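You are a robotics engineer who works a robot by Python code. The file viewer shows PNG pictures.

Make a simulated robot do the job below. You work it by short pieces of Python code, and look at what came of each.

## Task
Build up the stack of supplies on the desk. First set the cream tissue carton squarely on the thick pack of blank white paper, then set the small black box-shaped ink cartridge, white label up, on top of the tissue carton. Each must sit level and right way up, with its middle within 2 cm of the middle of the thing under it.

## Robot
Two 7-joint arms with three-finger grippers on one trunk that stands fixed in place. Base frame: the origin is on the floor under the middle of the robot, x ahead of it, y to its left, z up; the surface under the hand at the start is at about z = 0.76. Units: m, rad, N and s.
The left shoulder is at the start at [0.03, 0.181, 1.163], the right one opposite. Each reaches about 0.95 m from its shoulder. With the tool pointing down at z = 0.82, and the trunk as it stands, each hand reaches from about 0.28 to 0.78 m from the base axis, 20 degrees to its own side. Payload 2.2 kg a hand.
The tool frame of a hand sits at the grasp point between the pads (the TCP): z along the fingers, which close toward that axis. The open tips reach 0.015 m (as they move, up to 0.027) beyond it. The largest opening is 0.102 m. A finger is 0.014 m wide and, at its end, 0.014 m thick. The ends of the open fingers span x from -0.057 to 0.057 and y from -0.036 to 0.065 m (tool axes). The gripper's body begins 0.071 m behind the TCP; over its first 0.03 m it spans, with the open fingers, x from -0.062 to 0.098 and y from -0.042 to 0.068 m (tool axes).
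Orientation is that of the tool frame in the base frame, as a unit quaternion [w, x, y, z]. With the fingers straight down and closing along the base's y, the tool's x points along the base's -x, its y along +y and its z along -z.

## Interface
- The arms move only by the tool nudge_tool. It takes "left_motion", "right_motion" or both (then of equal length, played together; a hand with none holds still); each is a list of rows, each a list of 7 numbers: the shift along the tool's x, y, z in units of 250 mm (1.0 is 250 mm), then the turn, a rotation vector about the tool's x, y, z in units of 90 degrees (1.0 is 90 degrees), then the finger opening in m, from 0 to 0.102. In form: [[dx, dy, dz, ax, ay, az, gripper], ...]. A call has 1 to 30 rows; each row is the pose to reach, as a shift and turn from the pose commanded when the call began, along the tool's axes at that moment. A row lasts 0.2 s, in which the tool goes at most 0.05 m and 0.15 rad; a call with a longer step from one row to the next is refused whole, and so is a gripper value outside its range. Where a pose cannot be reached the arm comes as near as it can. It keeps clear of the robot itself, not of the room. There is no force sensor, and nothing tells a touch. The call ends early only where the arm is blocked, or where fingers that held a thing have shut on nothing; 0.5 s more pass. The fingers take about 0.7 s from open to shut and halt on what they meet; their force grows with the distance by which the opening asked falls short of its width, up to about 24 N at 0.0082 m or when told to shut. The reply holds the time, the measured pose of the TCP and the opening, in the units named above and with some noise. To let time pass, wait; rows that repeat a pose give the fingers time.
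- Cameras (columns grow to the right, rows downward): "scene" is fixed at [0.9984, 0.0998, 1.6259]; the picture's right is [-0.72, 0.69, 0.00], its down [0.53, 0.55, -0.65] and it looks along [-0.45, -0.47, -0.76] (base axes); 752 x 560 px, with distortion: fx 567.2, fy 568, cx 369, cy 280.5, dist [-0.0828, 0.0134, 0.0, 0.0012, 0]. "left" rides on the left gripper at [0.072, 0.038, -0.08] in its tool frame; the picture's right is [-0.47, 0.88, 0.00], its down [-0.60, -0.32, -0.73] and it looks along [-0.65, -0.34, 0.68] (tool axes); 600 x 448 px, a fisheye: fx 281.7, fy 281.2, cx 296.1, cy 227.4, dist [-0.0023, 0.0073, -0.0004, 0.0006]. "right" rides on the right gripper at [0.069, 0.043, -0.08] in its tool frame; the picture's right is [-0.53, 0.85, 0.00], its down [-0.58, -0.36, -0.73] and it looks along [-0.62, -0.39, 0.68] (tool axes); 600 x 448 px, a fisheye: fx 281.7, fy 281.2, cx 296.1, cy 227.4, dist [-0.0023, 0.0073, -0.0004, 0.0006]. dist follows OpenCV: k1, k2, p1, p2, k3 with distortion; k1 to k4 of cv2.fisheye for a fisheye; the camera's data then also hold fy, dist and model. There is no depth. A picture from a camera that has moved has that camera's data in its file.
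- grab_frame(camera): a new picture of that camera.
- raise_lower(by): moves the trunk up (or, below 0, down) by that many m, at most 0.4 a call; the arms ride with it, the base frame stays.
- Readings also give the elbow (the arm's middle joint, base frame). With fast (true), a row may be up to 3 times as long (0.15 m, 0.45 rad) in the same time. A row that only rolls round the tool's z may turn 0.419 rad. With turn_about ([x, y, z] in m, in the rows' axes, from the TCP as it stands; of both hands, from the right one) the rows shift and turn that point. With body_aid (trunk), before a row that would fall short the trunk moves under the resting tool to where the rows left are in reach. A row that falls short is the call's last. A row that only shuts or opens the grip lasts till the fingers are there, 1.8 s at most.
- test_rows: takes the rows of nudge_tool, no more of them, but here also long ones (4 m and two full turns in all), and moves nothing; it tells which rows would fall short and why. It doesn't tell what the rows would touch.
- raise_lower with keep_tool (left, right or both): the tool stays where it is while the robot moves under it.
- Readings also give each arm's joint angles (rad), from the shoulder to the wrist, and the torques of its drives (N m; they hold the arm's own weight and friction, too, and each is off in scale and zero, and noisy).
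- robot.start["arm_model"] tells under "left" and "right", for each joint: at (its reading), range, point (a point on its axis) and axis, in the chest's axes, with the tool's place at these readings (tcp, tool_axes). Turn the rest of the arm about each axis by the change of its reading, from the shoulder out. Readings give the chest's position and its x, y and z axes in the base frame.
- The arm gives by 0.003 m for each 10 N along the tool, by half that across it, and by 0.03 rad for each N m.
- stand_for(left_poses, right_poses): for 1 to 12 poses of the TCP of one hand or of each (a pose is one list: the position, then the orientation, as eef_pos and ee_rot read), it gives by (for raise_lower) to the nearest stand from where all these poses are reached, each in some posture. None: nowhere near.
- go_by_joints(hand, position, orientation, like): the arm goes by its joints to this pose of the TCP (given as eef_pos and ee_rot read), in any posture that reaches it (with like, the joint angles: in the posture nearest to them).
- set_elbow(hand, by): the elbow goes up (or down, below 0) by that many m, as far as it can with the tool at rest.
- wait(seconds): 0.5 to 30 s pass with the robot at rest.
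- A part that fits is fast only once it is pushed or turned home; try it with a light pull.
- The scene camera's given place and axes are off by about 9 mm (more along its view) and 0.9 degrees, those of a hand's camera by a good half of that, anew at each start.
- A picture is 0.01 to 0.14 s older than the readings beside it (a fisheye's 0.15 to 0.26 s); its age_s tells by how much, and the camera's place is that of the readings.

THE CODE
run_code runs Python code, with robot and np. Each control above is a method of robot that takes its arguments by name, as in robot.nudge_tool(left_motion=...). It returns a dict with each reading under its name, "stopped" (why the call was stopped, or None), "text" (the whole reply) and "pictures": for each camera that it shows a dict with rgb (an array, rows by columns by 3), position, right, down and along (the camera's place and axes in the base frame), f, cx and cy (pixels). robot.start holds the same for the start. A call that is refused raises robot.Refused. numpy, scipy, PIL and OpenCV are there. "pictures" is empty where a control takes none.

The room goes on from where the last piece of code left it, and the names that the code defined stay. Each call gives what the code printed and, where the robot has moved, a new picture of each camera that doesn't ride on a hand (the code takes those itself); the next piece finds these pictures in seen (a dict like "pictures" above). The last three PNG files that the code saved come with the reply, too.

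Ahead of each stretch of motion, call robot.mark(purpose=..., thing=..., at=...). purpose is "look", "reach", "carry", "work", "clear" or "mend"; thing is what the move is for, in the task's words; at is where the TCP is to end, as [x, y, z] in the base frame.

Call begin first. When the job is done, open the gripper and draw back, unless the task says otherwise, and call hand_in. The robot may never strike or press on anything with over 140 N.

Request:
begin()

```text
The code runs in /workdir/runs/start0.
t: 0.0
left_eef_pos: [0.5682, -0.0976, 1.0045]
left_ee_rot: [0.0, -0.001, 1.0, 0.001]
left_gripper_width: 0.1
left_joint angles: [-0.49, 0.925, 0.061, 1.335, -0.363, 1.018, 0.714]
left_joint torques: [-7.12, -21.63, -17.69, -7.89, -0.15, -0.19, -0.23]
left_elbow: [0.3163, 0.1014, 1.3866]
right_eef_pos: [0.4801, -0.5094, 0.9937]
right_ee_rot: [-0.002, 0.0, 1.0, 0.001]
right_gripper_width: 0.0994
right_joint angles: [0.567, 0.393, 0.208, 1.478, -0.377, 0.901, -0.356]
right_joint torques: [-5.24, -19.47, -19.98, -5.04, 0.01, 0.03, 0.03]
right_elbow: [0.2075, -0.3912, 1.4132]
trunk travel left (down, up): [-0.247, 0.293]
chest position: [0.0041, -0.0036, 1.1624]
chest axes: [[1.0, 0.0004, -0.0034], [-0.0004, 1.0, 0.002], [0.0034, -0.002, 1.0]]
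at 0 s; pictures: scene
```

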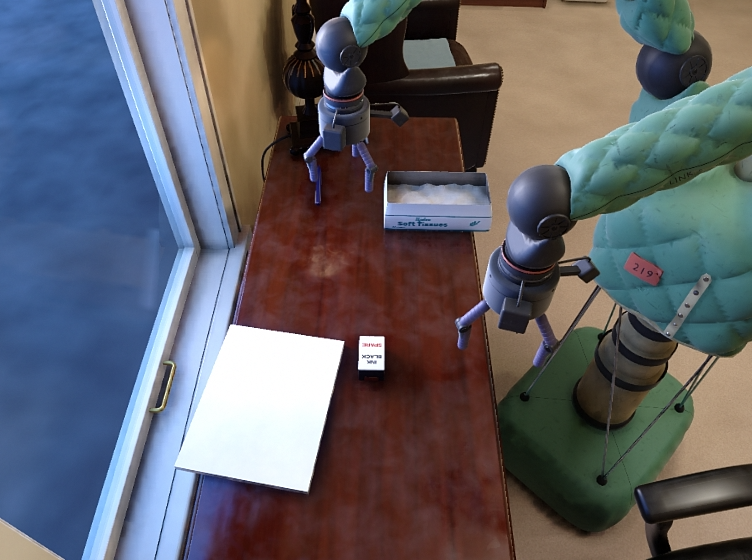

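```python
from PIL import Image
import cv2, json
print(robot.start.keys())
print(robot.start['arm_model'])
P={}
for c in ['scene','left','right']:
    r=robot.grab_frame(camera=c)
    p=r['pictures'][c]; P[c]=p
    print(c,{k:v for k,v in p.items() if k!='rgb'})
Image.fromarray(P['scene']['rgb']).resize((1504,1120),Image.LANCZOS).save('s.png')
Image.fromarray(P['left']['rgb']).resize((1200,896),Image.LANCZOS).save('l.png')
Image.fromarray(P['right']['rgb']).resize((1200,896),Image.LANCZOS).save('r.png')
print(r['text'])
```

```text
dict_keys(['stopped', 'text', 't', 'left_eef_pos', 'left_ee_rot', 'left_gripper_width', 'left_joint angles', 'left_joint torques', 'left_elbow', 'right_eef_pos', 'right_ee_rot', 'right_gripper_width', 'right_joint angles', 'right_joint torques', 'right_elbow', 'trunk travel left (down, up)', 'chest position', 'chest axes', 'pictures', 'arm_model'])
{'left': {'at': [-0.49061, 0.92555, 0.06196, 1.33483, -0.36373, 1.01753, 0.71436], 'range': [[-2.25147, 2.25147], [-1.46608, 2.05949], [-0.45379, 1.65806], [0.03491, 2.56563], [-2.86234, 2.86234], [-2.00713, 2.00713], [-3.00197, 3.00197]], 'point': [[0.0266, 0.1259, -0.1562], [0.0261, 0.1836, 0.0011], [0.1576, 0.1563, 0.1315], [0.3136, 0.1026, 0.2278], [0.4078, 0.0389, 0.2006], [0.5597, -0.0924, 0.0784], [0.5601, -0.0926, 0.0084]], 'axis': [[-0.0031, 0.3448, 0.9387], [0.4721, 0.828, -0.3026], [0.4721, 0.828, -0.3026], [0.4721, 0.828, -0.3026], [-0.6462, 0.5585, 0.5201], [0.6546, 0.756, 0.0014], [-0.0056, 0.003, 1.0]], 'slides': [False, False, False, False, False, False, False], 'tcp': [0.561, -0.0931, -0.1501], 'tool_axes': [[-1.0, -0.0007, -0.0056], [-0.0007, 1.0, -0.003], [0.0056, -0.003, -1.0]]}, 'right': {'at': [0.56793, 0.3934, 0.20682, 1.47917, -0.37699, 0.90129, -0.35692], 'range': [[-2.25147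, 2.25147], [-1.46608, 2.05949], [-0.45379, 1.65806], [0.03491, 2.56563], [-2.86234, 2.86234], [-2.00713, 2.00713], [-3.00197, 3.00197]], 'point': [[0.0266, -0.1218, -0.1557], [0.0261, -0.1789, 0.0018], [0.0861, -0.2741, 0.1514], [0.2014, -0.3888, 0.2516], [0.2985, -0.4399, 0.2114], [0.4721, -0.5047, 0.0668], [0.4725, -0.5049, -0.0032]], 'axis': [[0.0031, 0.341, -0.9401], [0.5369, 0.7925, 0.2893], [0.5369, 0.7925, 0.2893], [0.5369, 0.7925, 0.2893], [0.7384, -0.2756, -0.6155], [0.349, 0.9371, -0.0009], [0.0057, -0.0031, -1.0]], 'slides': [False, False, False, False, False, False, False], 'tcp': [0.4734, -0.5054, -0.1617], 'tool_axes': [[-1.0, -0.0005, -0.0057], [-0.0004, 1.0, -0.0031], [0.0057, -0.0031, -1.0]]}}
scene {'position': array([0.9984, 0.0998, 1.6259]), 'right': array([-0.7228,  0.691 ,  0.    ]), 'down': array([ 0.5264,  0.5506, -0.6479]), 'along': array([-0.4477, -0.4683, -0.7618]), 'f': 567.2, 'cx': 369.0, 'cy': 280.5, 'fy': 568.0, 'dist': array([-0.0828,  0.0134,  0.    ,  0.0012,  0.    ]), 'model': 'radial', 'age_s': 0.098}
left {'position': array([ 0.4943, -0.0585,  1.0845]), 'right': array([ 4.633e-01,  8.862e-01, -2.000e-04]), 'down': array([ 0.605 , -0.3161,  0.7307]), 'along': array([ 0.6475, -0.3386, -0.6826]), 'f': 281.7, 'cx': 296.1, 'cy': 227.4, 'fy': 281.2, 'dist': array([-0.0023,  0.0073, -0.0004,  0.0006]), 'model': 'fisheye', 'age_s': 0.186}
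right {'position': array([ 0.413 , -0.4653,  1.0727]), 'right': array([5.344e-01, 8.453e-01, 7.000e-04]), 'down': array([ 0.5775, -0.3657,  0.7299]), 'along': array([ 0.6172, -0.3897, -0.6836]), 'f': 281.7, 'cx': 296.1, 'cy': 227.4, 'fy': 281.2, 'dist': array([-0.0023,  0.0073, -0.0004,  0.0006]), 'model': 'fisheye', 'age_s': 0.203}
taken
at 0 s; pictures: s.png, l.png, r.png
```

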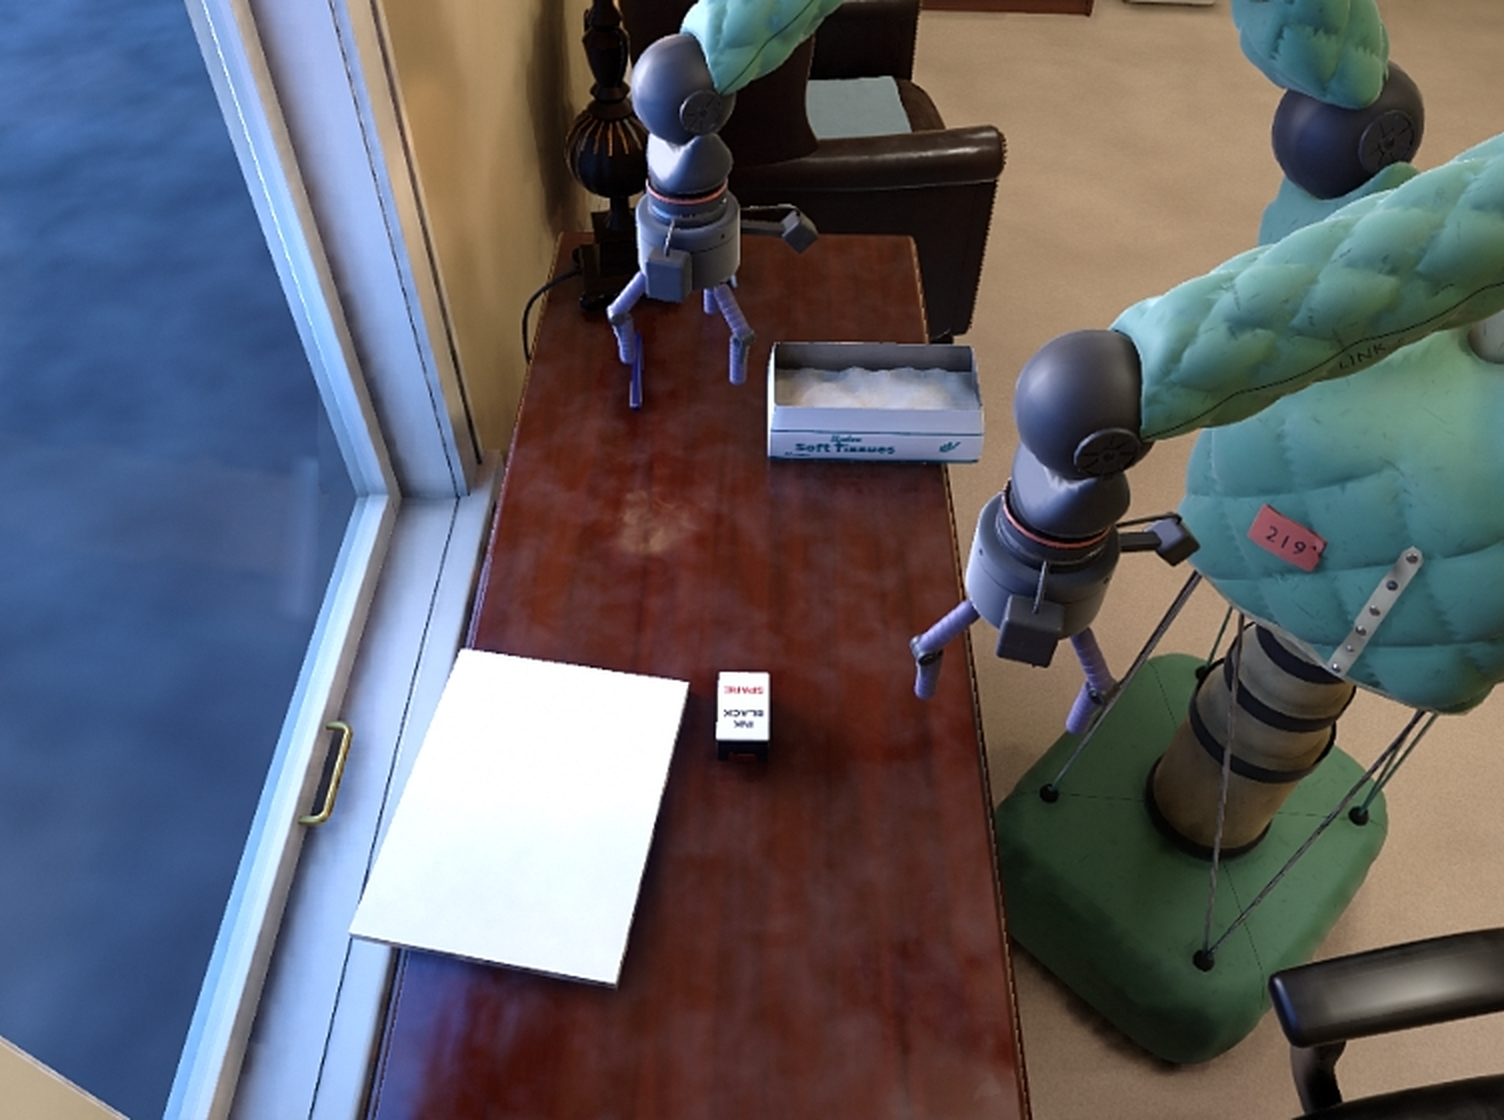

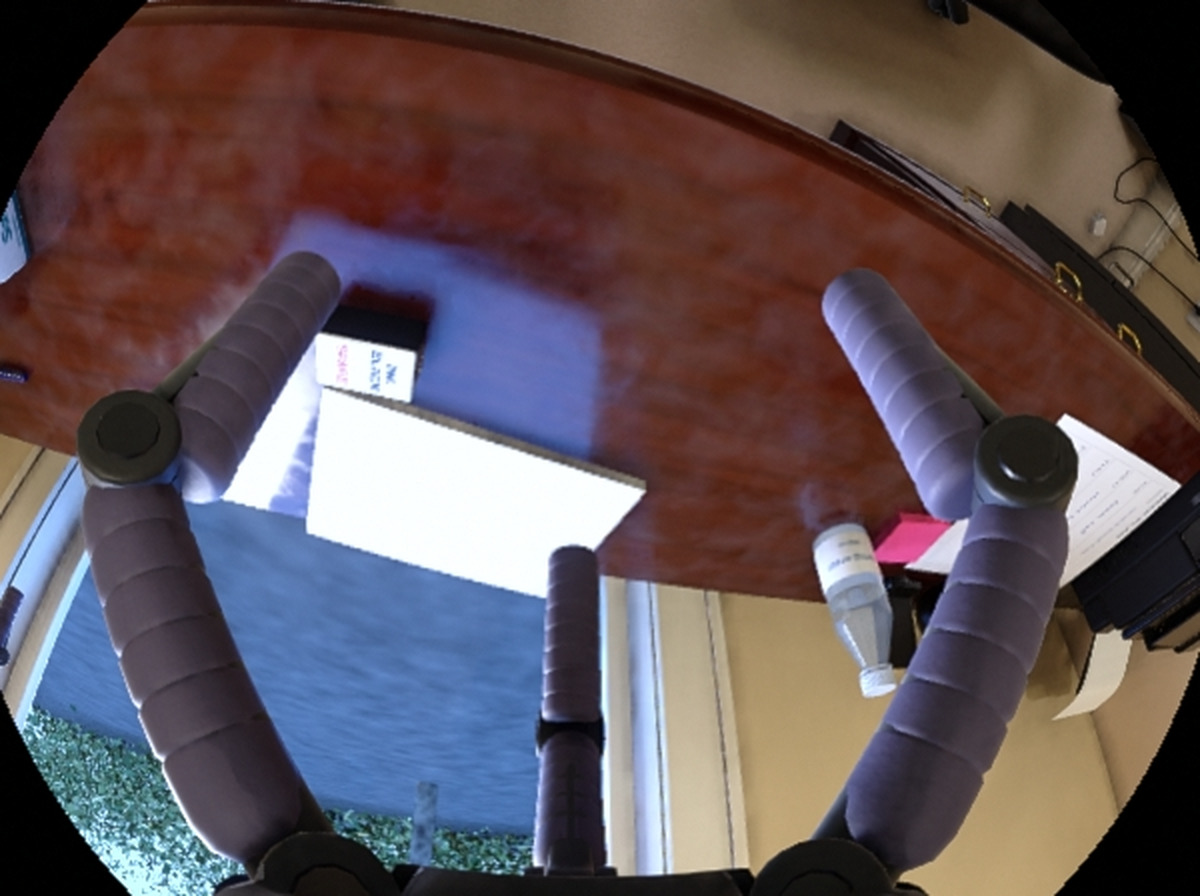

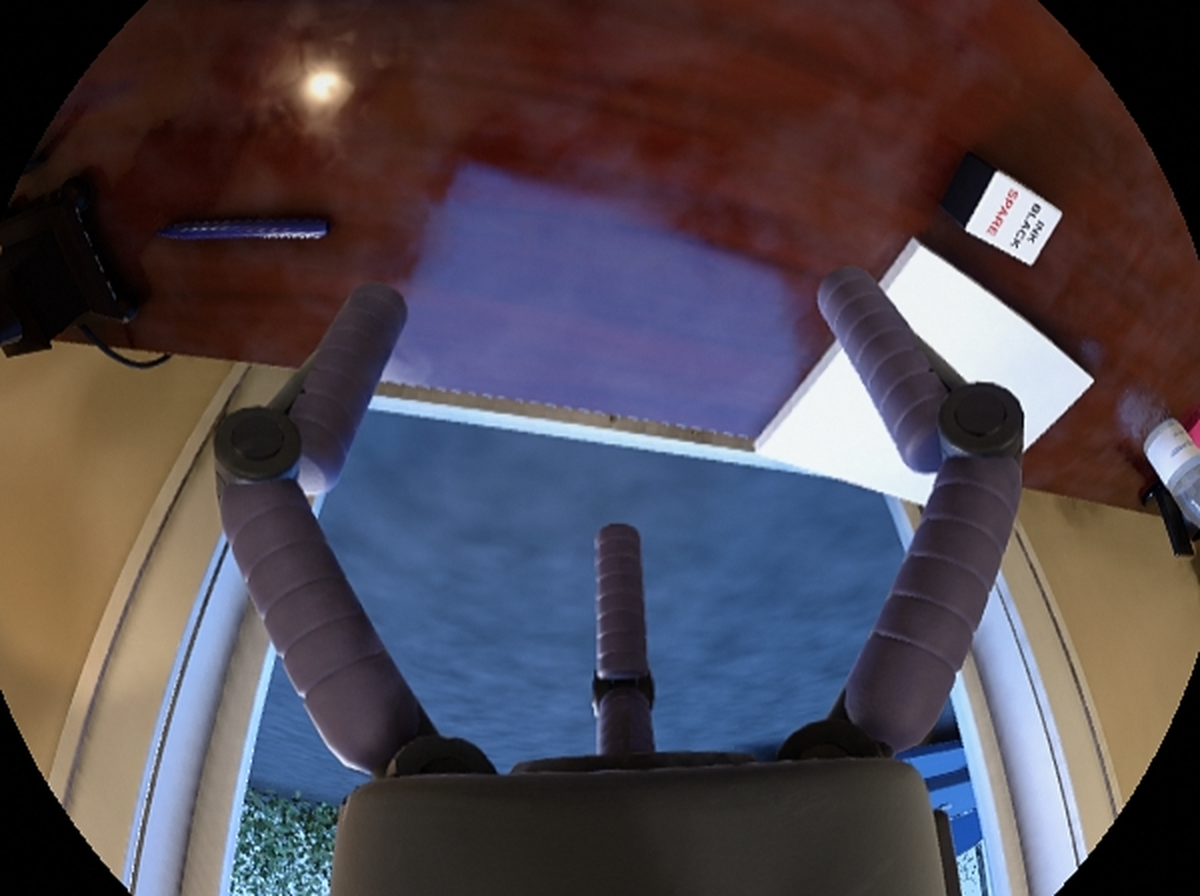

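```python
def ray(p,uv):
    uv=np.array(uv,float).reshape(-1,1,2)
    K=np.array([[p['f'],0,p['cx']],[0,p['fy'],p['cy']],[0,0,1]])
    if p['model']=='fisheye':
        x=(uv[:,0,0]-p['cx'])/p['f']; y=(uv[:,0,1]-p['cy'])/p['fy']
        td=np.hypot(x,y); th=td.copy(); k=p['dist']
        for _ in range(20):
            th=td/(1+k[0]*th**2+k[1]*th**4+k[2]*th**6+k[3]*th**8)
        s=np.sin(th)/np.maximum(td,1e-9)
        d=np.stack([x*s,y*s,np.cos(th)],1)
    else:
        n=cv2.undistortPoints(uv,K,np.array(p['dist']))[:,0]
        d=np.c_[n,np.ones(len(n))]
    R=np.stack([p['right'],p['down'],p['along']],1)
    d=d@R.T
    return d/np.linalg.norm(d,axis=1,keepdims=True)
def onz(p,uv,z):
    d=ray(p,uv); o=np.array(p['position'])
    return o+d*((z-o[2])/d[:,2])[:,None]
def proj(p,X):
    X=np.array(X,float).reshape(-1,3)
    R=np.stack([p['right'],p['down'],p['along']],1)
    c=(X-p['position'])@R
    k=p['dist']
    if p['model']=='fisheye':
        r=np.hypot(c[:,0],c[:,1]); th=np.arctan2(r,c[:,2])
        td=th*(1+k[0]*th**2+k[1]*th**4+k[2]*th**6+k[3]*th**8)
        x=c[:,0]/r*td;y=c[:,1]/r*td
    else:
        a=c[:,0]/c[:,2];b=c[:,1]/c[:,2];r2=a*a+b*b
        g=1+k[0]*r2+k[1]*r2**2+k[4]*r2**3
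        x=a*g+2*k[2]*a*b+k[3]*(r2+2*a*a); y=b*g+k[2]*(r2+2*b*b)+2*k[3]*a*b
    return np.c_[x*p['f']+p['cx'],y*p['fy']+p['cy']]
def crop(p,box,s,name,gamma=1.0):
    a=p['rgb'] if isinstance(p,dict) else p
    a=(255*(a/255.)**gamma).astype(np.uint8)
    im=Image.fromarray(a).crop(box); im=im.resize((im.width*s,im.height*s),Image.BICUBIC); im.save(name)
def avg(c,n=6):
    ps=[robot.grab_frame(camera=c)['pictures'][c] for _ in range(n)]
    p=dict(ps[-1]); p['rgb']=np.mean([q['rgb'] for q in ps],0).round().astype(np.uint8)
    for k in ['position','right','down','along']: p[k]=np.mean([q[k] for q in ps],0)
    return p
S0=avg('scene');L0=P['left'];R0=P['right']
crop(S0,(370,155,505,245),10,'a.png')
crop(S0,(340,320,405,395),14,'b.png',0.6)
crop(S0,(160,310,360,510),6,'c.png',0.8)
```

```text
at 0 s; pictures: a.png, b.png, c.png
```

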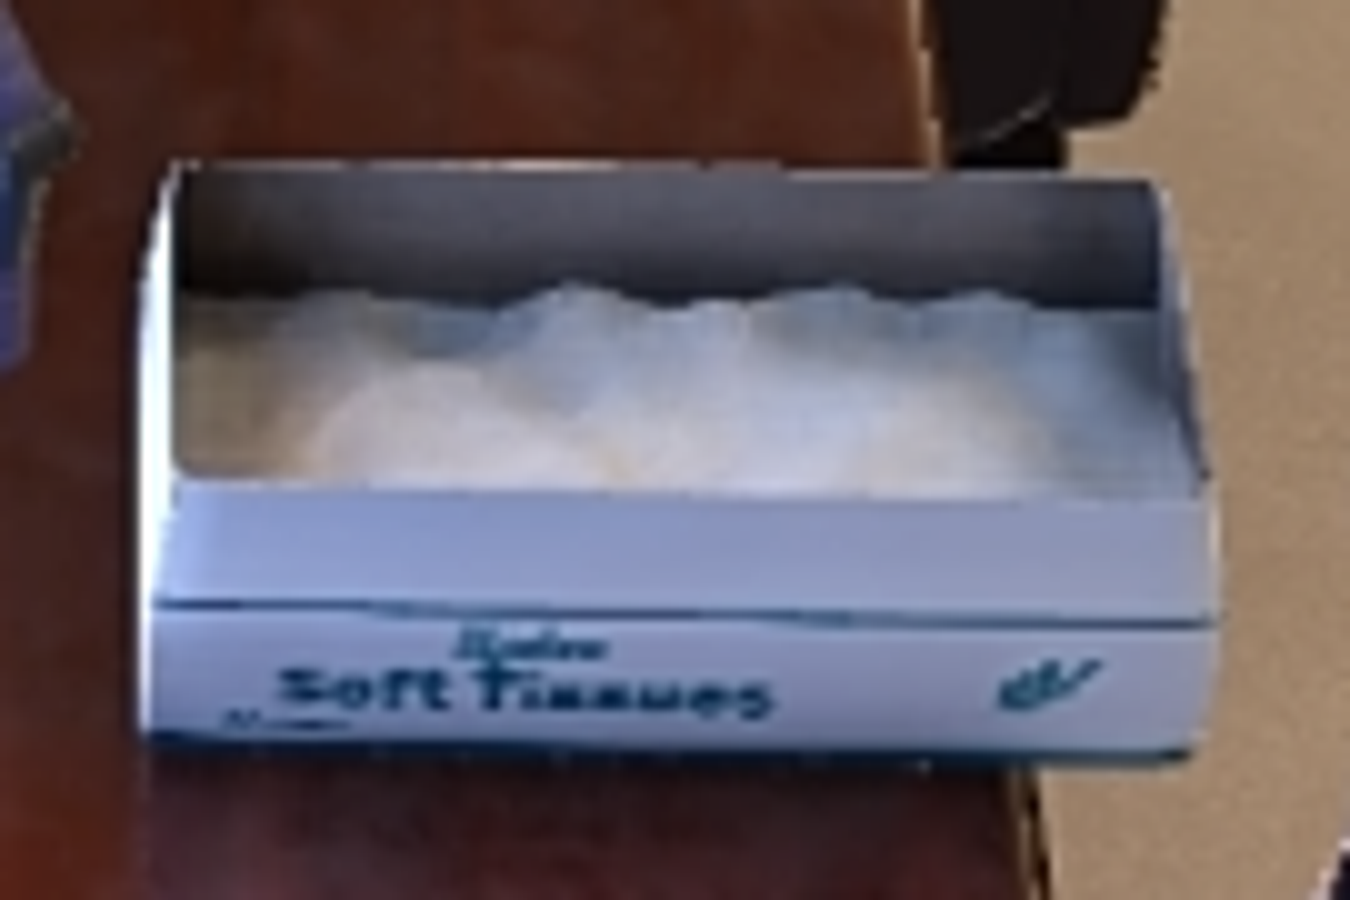

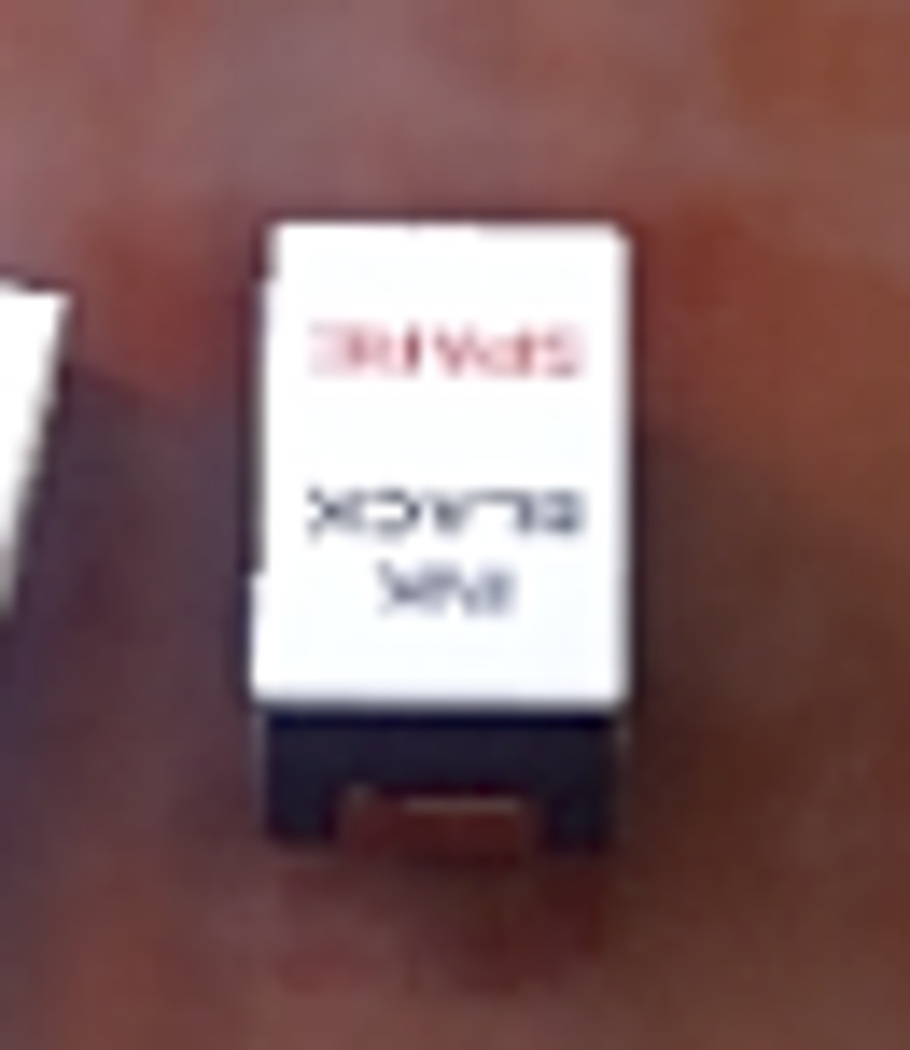

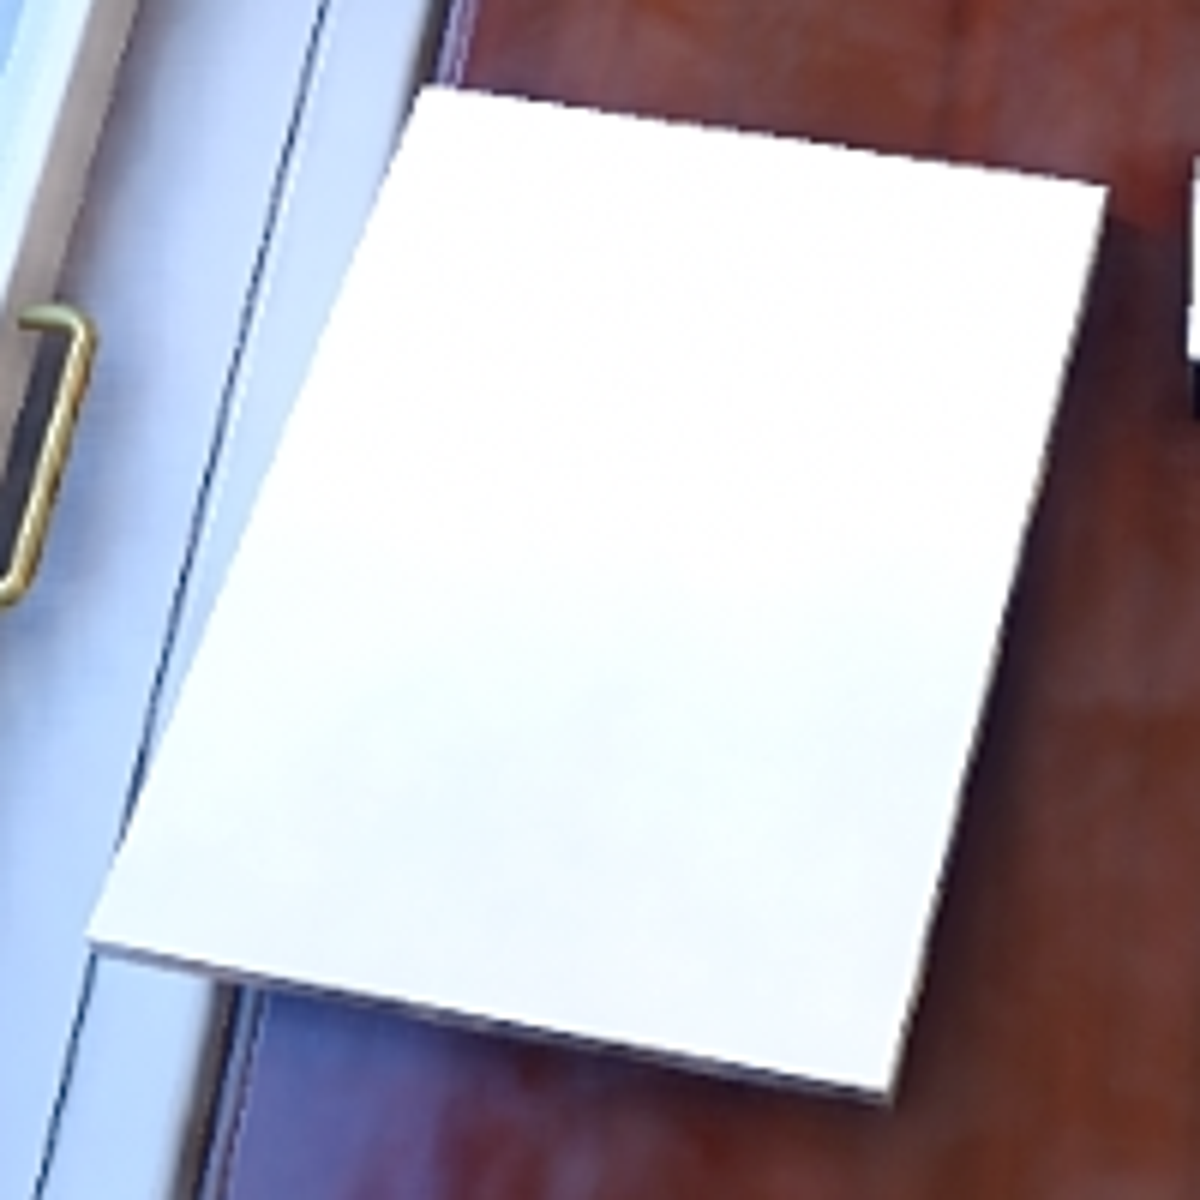

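```python
np.set_printoptions(precision=4,suppress=True,linewidth=150)
def un(pts,box,s): return np.array(pts,float)/s+np.array(box[:2])-0.5
L0=avg('left');R0=avg('right')
cb=un([(143,748),(1195,768)],(370,155),10)
print('carton base',onz(S0,cb,0.76))
ct=un([(175,163),(1160,178),(1212,497),(172,482)],(370,155),10)
for z in [0.82,0.83,0.84,0.85]:
    q=onz(S0,ct,z);print(z,q, np.linalg.norm(q-np.roll(q,-1,0),axis=1))
pp=un([(422,87),(1110,186),(890,1092),(87,937)],(160,310),6)
for z in [0.78,0.79]:
    q=onz(S0,pp,z);print(z,q, np.linalg.norm(q-np.roll(q,-1,0),axis=1),q.mean(0))
ik=un([(270,222),(628,226),(628,703),(252,700)],(340,320),14)
for z in [0.79,0.80]:
    q=onz(S0,ik,z);print(z,q, np.linalg.norm(q-np.roll(q,-1,0),axis=1),q.mean(0))
crop(L0,(140,130,340,310),6,'a.png',0.8)
crop(R0,(365,60,565,260),6,'b.png',0.8)
crop(L0,(0,70,60,160),10,'c.png',0.8)
```

```text
carton base [[ 0.3656 -0.5157  0.76  ]
 [ 0.2043 -0.3537  0.76  ]]
0.82 [[ 0.2731 -0.6006  0.82  ]
 [ 0.1164 -0.4451  0.82  ]
 [ 0.1923 -0.3707  0.82  ]
 [ 0.3487 -0.5257  0.82  ]] [0.2208 0.1063 0.2202 0.1065]
0.83 [[ 0.2821 -0.5919  0.83  ]
 [ 0.1273 -0.4383  0.83  ]
 [ 0.2023 -0.3649  0.83  ]
 [ 0.3568 -0.5179  0.83  ]] [0.2181 0.1049 0.2174 0.1052]
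0.84 [[ 0.2911 -0.5832  0.84  ]
 [ 0.1383 -0.4315  0.84  ]
 [ 0.2123 -0.359   0.84  ]
 [ 0.3648 -0.5101  0.84  ]] [0.2153 0.1036 0.2147 0.1038]
0.85 [[ 0.3001 -0.5746  0.85  ]
 [ 0.1492 -0.4248  0.85  ]
 [ 0.2223 -0.3532  0.85  ]
 [ 0.3729 -0.5024  0.85  ]] [0.2126 0.1023 0.212  0.1025]
0.78 [[ 0.7601 -0.5218  0.78  ]
 [ 0.6309 -0.3484  0.78  ]
 [ 0.8549 -0.1835  0.78  ]
 [ 0.9819 -0.357   0.78  ]] [0.2163 0.2782 0.215  0.2763] [ 0.807  -0.3527  0.78  ]
0.79 [[ 0.7629 -0.5145  0.79  ]
 [ 0.6352 -0.3431  0.79  ]
 [ 0.8566 -0.1801  0.79  ]
 [ 0.9821 -0.3516  0.79  ]] [0.2137 0.2749 0.2125 0.2731] [ 0.8092 -0.3473  0.79  ]
0.79 [[ 0.6093 -0.3337  0.79  ]
 [ 0.5766 -0.3016  0.79  ]
 [ 0.6264 -0.2514  0.79  ]
 [ 0.6593 -0.2834  0.79  ]] [0.0457 0.0707 0.0459 0.0709] [ 0.6179 -0.2925  0.79  ]
0.8 [[ 0.6139 -0.3285  0.8   ]
 [ 0.5817 -0.2968  0.8   ]
 [ 0.6308 -0.2472  0.8   ]
 [ 0.6633 -0.2788  0.8   ]] [0.0452 0.0698 0.0454 0.07  ] [ 0.6224 -0.2879  0.8   ]
at 0 s; pictures: a.png, b.png, c.png
```

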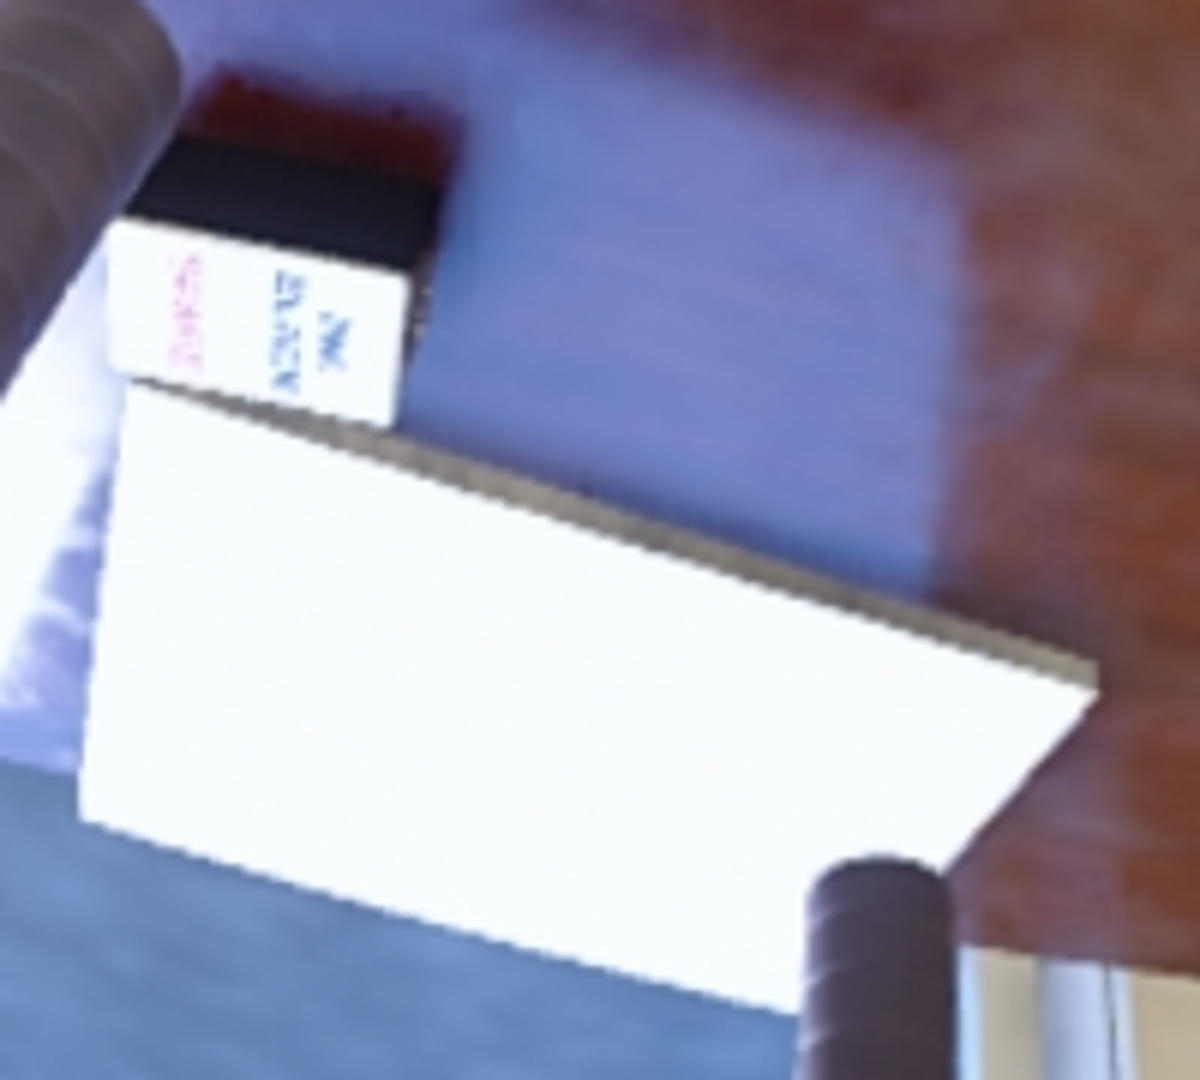

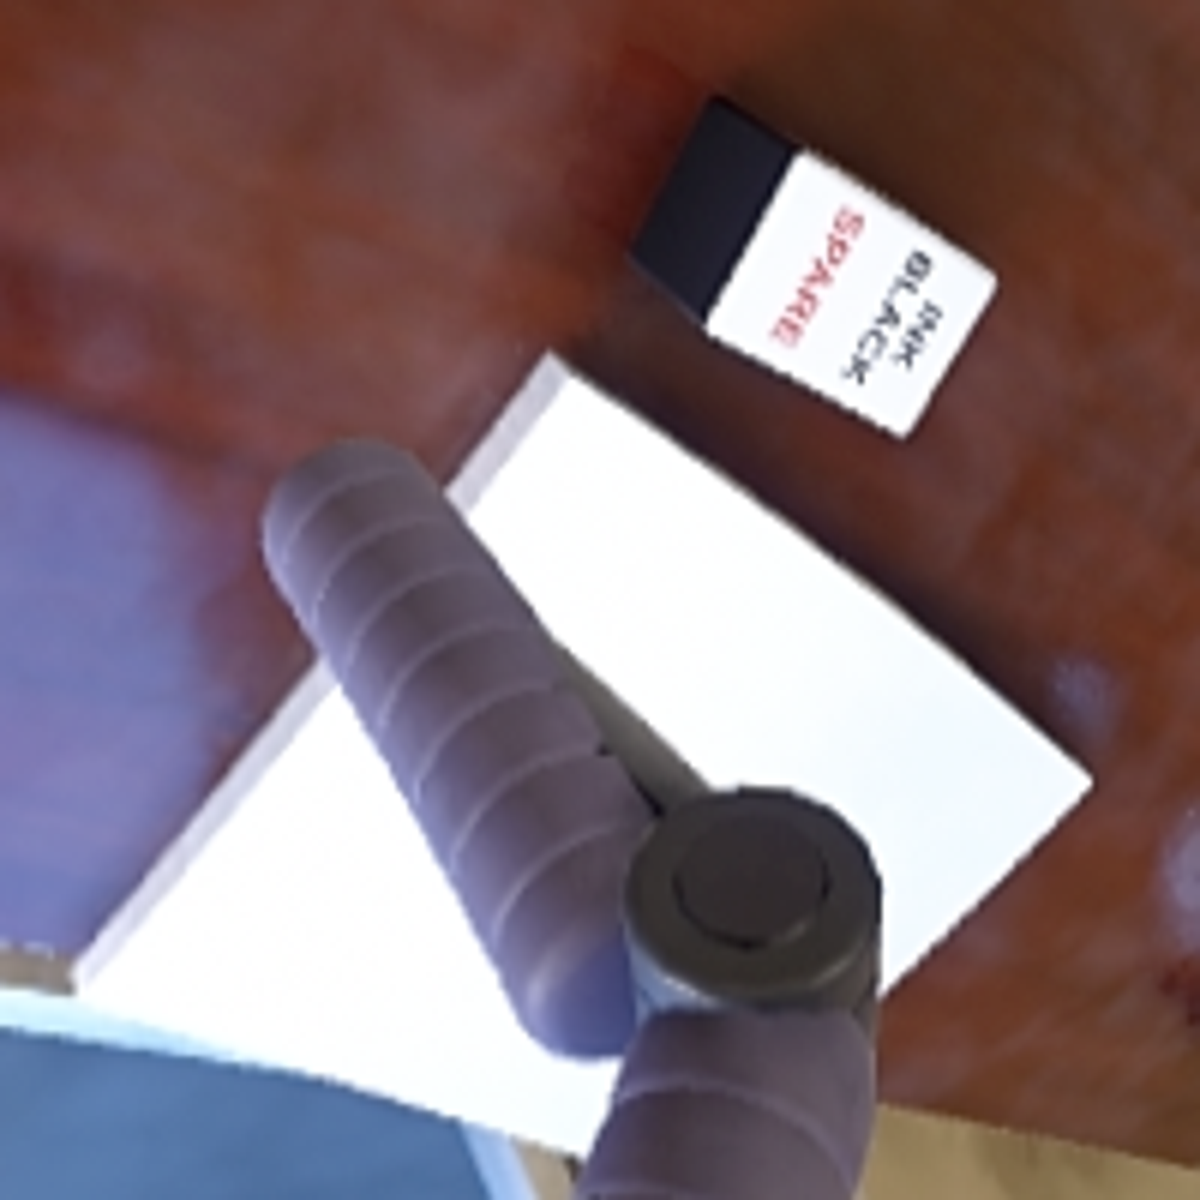

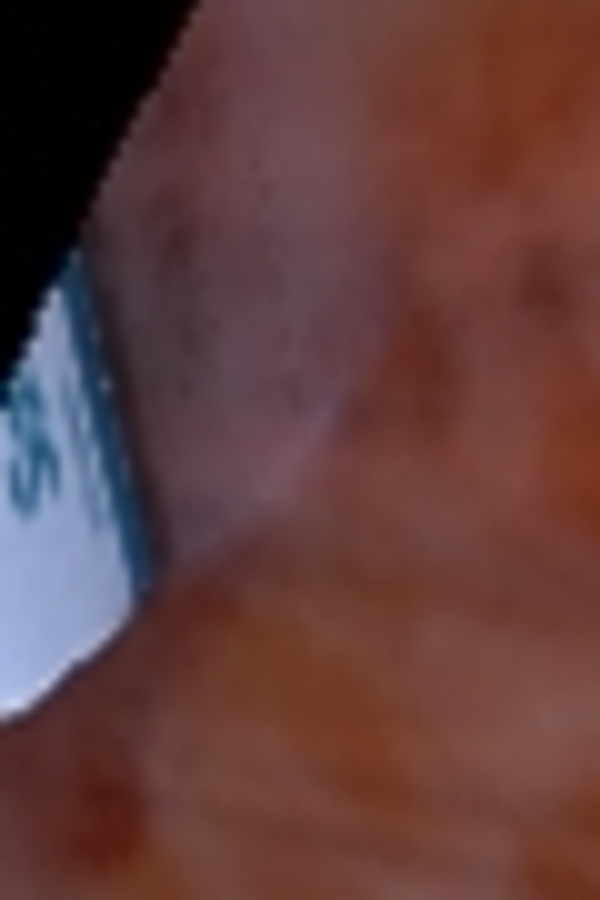

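```python
from scipy.optimize import least_squares
from scipy.spatial.transform import Rotation as Rot, Slerp
obs=[] # (cam, pic, name, uv)
def add(cam,p,d,box,s):
    for n,uv in d.items(): obs.append((cam,p,n,un([uv],box,s)[0]))
add('scene',S0,dict(p0=(422,87),p1=(1110,186),p2=(890,1092),p3=(87,937)),(160,310),6)
add('scene',S0,dict(i0=(270,222),i1=(628,226),i2=(628,703),i3=(252,700),ib2=(615,845),ib3=(268,845)),(340,320),14)
add('scene',S0,dict(cb3=(143,748)),(370,155),10)
add('left',L0,dict(p0=(80,820),p1=(130,380),p2=(1099,693),i1=(108,214),i2=(411,274),i3=(393,432),ib2=(447,188),pb2=(1098,662)),(140,130),6)
add('left',L0,dict(cb3=(160,585)),(0,70),10)
add('right',R0,dict(p0=(82,990),p1=(570,374),p2=(1095,782),i0=(702,325),i1=(803,148),i2=(1000,278),i3=(905,441),ib0=(632,255),ib1=(717,92),pb1=(550,350),pb0=(72,968)),(365,60),6)
cams=['scene','left','right']
def corr(p,e):
    R=np.stack([p['right'],p['down'],p['along']],1)
    q=dict(p); q['position']=np.array(p['position'])+R@e[:3]
    R2=R@Rot.from_rotvec(e[3:]).as_matrix()
    q['right'],q['down'],q['along']=R2.T
    return q
def BA(verbose=True):
    names=sorted({o[2] for o in obs})
    X0=[]
    for n in names:
        o=[o for o in obs if o[2]==n][0]; X0.append(onz(o[1],[o[3]],0.79)[0])
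    def res(v):
        E={c:v[6*i:6*i+6] for i,c in enumerate(cams)}; zt=v[18]
        X=dict(zip(names,v[19:].reshape(-1,3))); r=[]
        for c,p,n,uv in obs: r+=list((proj(corr(p,E[c]),X[n])[0]-uv)/0.6)
        for c in cams:
            s=1 if c=='scene' else 0.55
            r+=list(E[c][:3]/(np.array([.005,.005,.008])*s))+list(E[c][3:]/(0.009*s))
        r.append((zt-0.76)/0.004)
        for n in names:
            if n[1]=='b':
                r.append((X[n][2]-zt)/0.0007)
                t=n[0]+n[2:]
                if t in X and n[0] in 'ip': r+=list((X[n][:2]-X[t][:2])/0.001)
        for g in ['p','i','ct','cm']:
            zs=np.array([X[g+str(k)][2] for k in range(4) if g+str(k) in X])
            if len(zs): r+=list((zs-zs.mean())/0.0003)
        return np.array(r)
    s=least_squares(res,np.r_[np.zeros(18),0.76,np.ravel(X0)],x_scale=0.01)
    v=s.x;E={c:v[6*i:6*i+6] for i,c in enumerate(cams)};X=dict(zip(names,v[19:].reshape(-1,3)))
    if verbose:
        print('cost',s.cost,'zt',v[18]);print(E)
        for n in names: print(n,X[n])
        print([(o[0],o[2],np.round(s.fun[2*i:2*i+2]*.6,1)) for i,o in enumerate(obs) if np.abs(s.fun[2*i:2*i+2]*.6).max()>0.9])
    return E,X,v[18]
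E,X,zt=BA()
for g in 'pi':
    q=np.array([X[g+str(k)] for k in range(4)]);print(g,q.mean(0),np.linalg.norm(q-np.roll(q,-1,0),axis=1))
Sc=corr(S0,E['scene'])
print(onz(Sc,cb,zt))
for z in [0.83,0.84,0.85]: print(onz(Sc,ct,z))
crop(S0,(290,20,420,220),6,'a.png',0.7)
crop(S0,(440,200,620,380),6,'b.png',0.7)
```

```text
cost 17.66678926180595 zt 0.7609121379795204
{'scene': array([-0.0013,  0.0014,  0.0104, -0.0016, -0.0005,  0.0006]), 'left': array([ 0.0034, -0.0007,  0.0099,  0.0021,  0.0061,  0.0027]), 'right': array([-0.003 ,  0.0012, -0.0112, -0.0071,  0.0004, -0.0036])}
cb3 [ 0.3717 -0.5122  0.7609]
i0 [ 0.6141 -0.3299  0.7958]
i1 [ 0.583  -0.2985  0.7958]
i2 [ 0.6315 -0.2497  0.7958]
i3 [ 0.6638 -0.2812  0.7959]
ib0 [ 0.6141 -0.329   0.7611]
ib1 [ 0.5835 -0.2982  0.7611]
ib2 [ 0.6318 -0.25    0.7611]
ib3 [ 0.6631 -0.2807  0.7609]
p0 [ 0.7577 -0.5256  0.7703]
p1 [ 0.6299 -0.3536  0.7704]
p2 [ 0.8529 -0.1877  0.7704]
p3 [ 0.9803 -0.3618  0.7704]
pb0 [ 0.7574 -0.5258  0.7608]
pb1 [ 0.6297 -0.3538  0.7608]
pb2 [ 0.8526 -0.1873  0.7607]
[]
p [ 0.8052 -0.3572  0.7704] [0.2143 0.2779 0.2157 0.2764]
i [ 0.6231 -0.2898  0.7958] [0.0442 0.0688 0.0451 0.0695]
[[ 0.372  -0.5121  0.7609]
 [ 0.2131 -0.3521  0.7609]]
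[[ 0.2897 -0.5873  0.83  ]
 [ 0.1371 -0.4355  0.83  ]
 [ 0.2109 -0.3631  0.83  ]
 [ 0.3632 -0.5143  0.83  ]]
[[ 0.2986 -0.5786  0.84  ]
 [ 0.148  -0.4288  0.84  ]
 [ 0.2209 -0.3573  0.84  ]
 [ 0.3713 -0.5066  0.84  ]]
[[ 0.3076 -0.5699  0.85  ]
 [ 0.1589 -0.422   0.85  ]
 [ 0.2309 -0.3515  0.85  ]
 [ 0.3793 -0.4988  0.85  ]]
at 0 s; pictures: a.png, b.png
```

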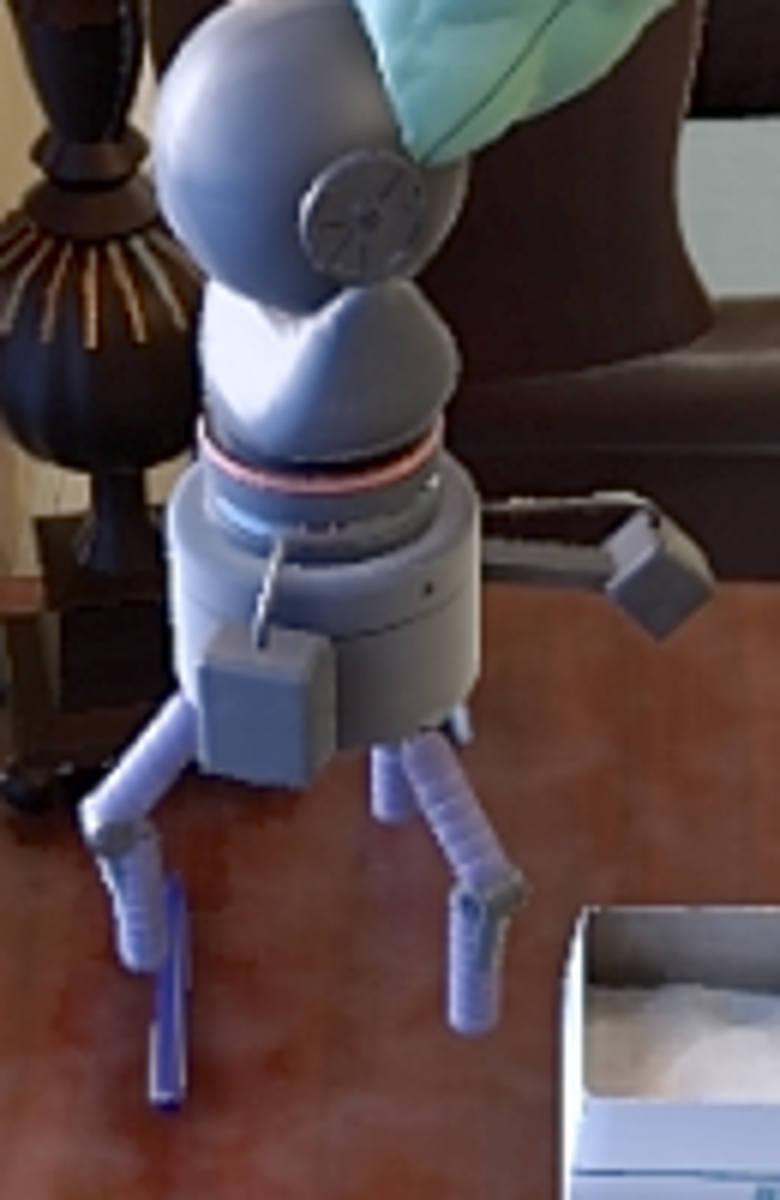

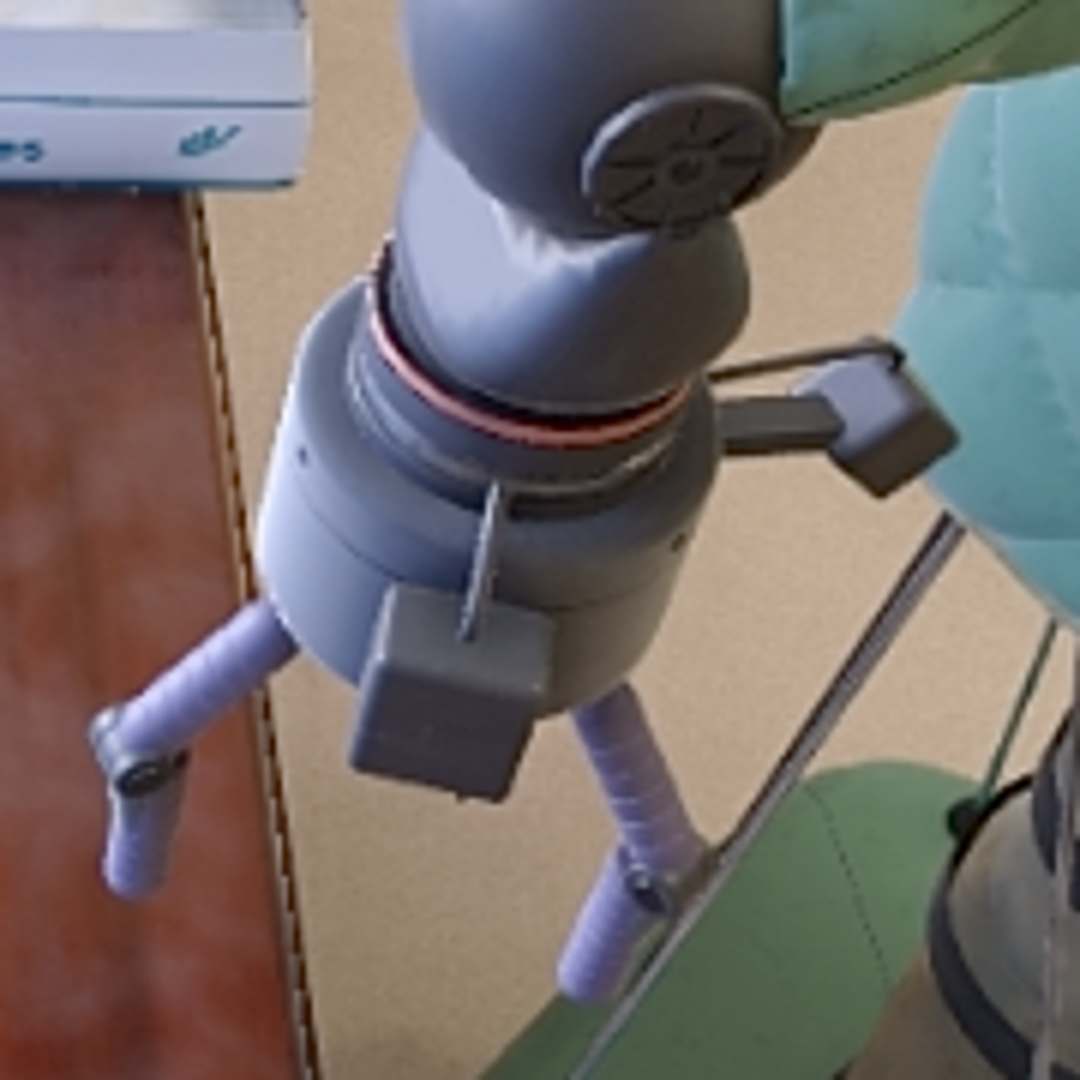

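```python
def Rq(q): return Rot.from_quat([q[1],q[2],q[3],q[0]])
def qR(R): q=R.as_quat(); return [q[3],q[0],q[1],q[2]]
st=robot.start
def draw_fingers(p,pos,R,w,name,box,s,ztip=0.0165,gamma=0.7):
    crop(p,box,s,name,gamma); im=np.array(Image.open(name))
    for a in [90,210,330]:
        c=(w/2+0.007)*np.array([np.cos(np.radians(a)),np.sin(np.radians(a)),0])
        for z in [ztip,ztip-0.015,ztip-0.03]:
            t=np.linspace(0,2*np.pi,40)
            Q=c+np.c_[0.007*np.cos(t),0.007*np.sin(t),z+0*t]
            uv=(proj(p,R.apply(Q)+pos)+0.5-box[:2])*s
            cv2.polylines(im,[uv.round().astype(np.int32)],True,(0,255,0),1)
    Image.fromarray(im).save(name)
draw_fingers(corr(L0,E['left']),np.array(st['left_eef_pos']),Rq(st['left_ee_rot']),0.1,'a.png',(0,80,600,400),2)
draw_fingers(corr(R0,E['right']),np.array(st['right_eef_pos']),Rq(st['right_ee_rot']),0.1,'b.png',(80,100,530,400),3)
draw_fingers(Sc,np.array(st['right_eef_pos']),Rq(st['right_ee_rot']),0.1,'c.png',(290,100,420,220),8)
AM=st['arm_model']
def fk(h,q,chest=(0.0041,-0.0036,1.1624),pts=False):
    m=AM[h];R=np.eye(3);t=np.zeros(3);J=[]
    for i in range(7):
        a=np.array(m['axis'][i]);a/=np.linalg.norm(a);p=np.array(m['point'][i])
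        J.append(R@p+t)
        Ri=Rot.from_rotvec(a*(q[i]-m['at'][i])).as_matrix()
        t=t+R@(p-Ri@p);R=R@Ri
    C=np.array(st['chest axes']).T
    P_=C@(R@np.array(m['tcp'])+t)+chest; RR=C@R@np.array(m['tool_axes']).T
    if pts: return P_,RR,np.array(J)@C.T+chest
    return P_,RR
print(fk('right',st['right_joint angles'],pts=True),st['right_eef_pos'])
print(fk('left',st['left_joint angles']),st['left_eef_pos'])
```

```text
(array([ 0.4777, -0.5082,  0.9983]), array([[-1.    , -0.0007,  0.0032],
       [-0.0007,  1.    , -0.0014],
       [-0.0032, -0.0014, -1.    ]]), array([[ 0.0302, -0.1251,  1.0064],
       [ 0.0303, -0.1825,  1.1638],
       [ 0.0908, -0.2779,  1.313 ],
       [ 0.2066, -0.3927,  1.4125],
       [ 0.3037, -0.4436,  1.372 ],
       [ 0.477 , -0.5079,  1.2268],
       [ 0.4772, -0.508 ,  1.1568]])) [0.4801, -0.5094, 0.9937]
(array([ 0.5649, -0.0959,  1.0108]), array([[-1.    , -0.0021,  0.0023],
       [-0.0021,  1.    , -0.0018],
       [-0.0023, -0.0018, -1.    ]])) [0.5682, -0.0976, 1.0045]
at 0 s; pictures: a.png, b.png, c.png
```

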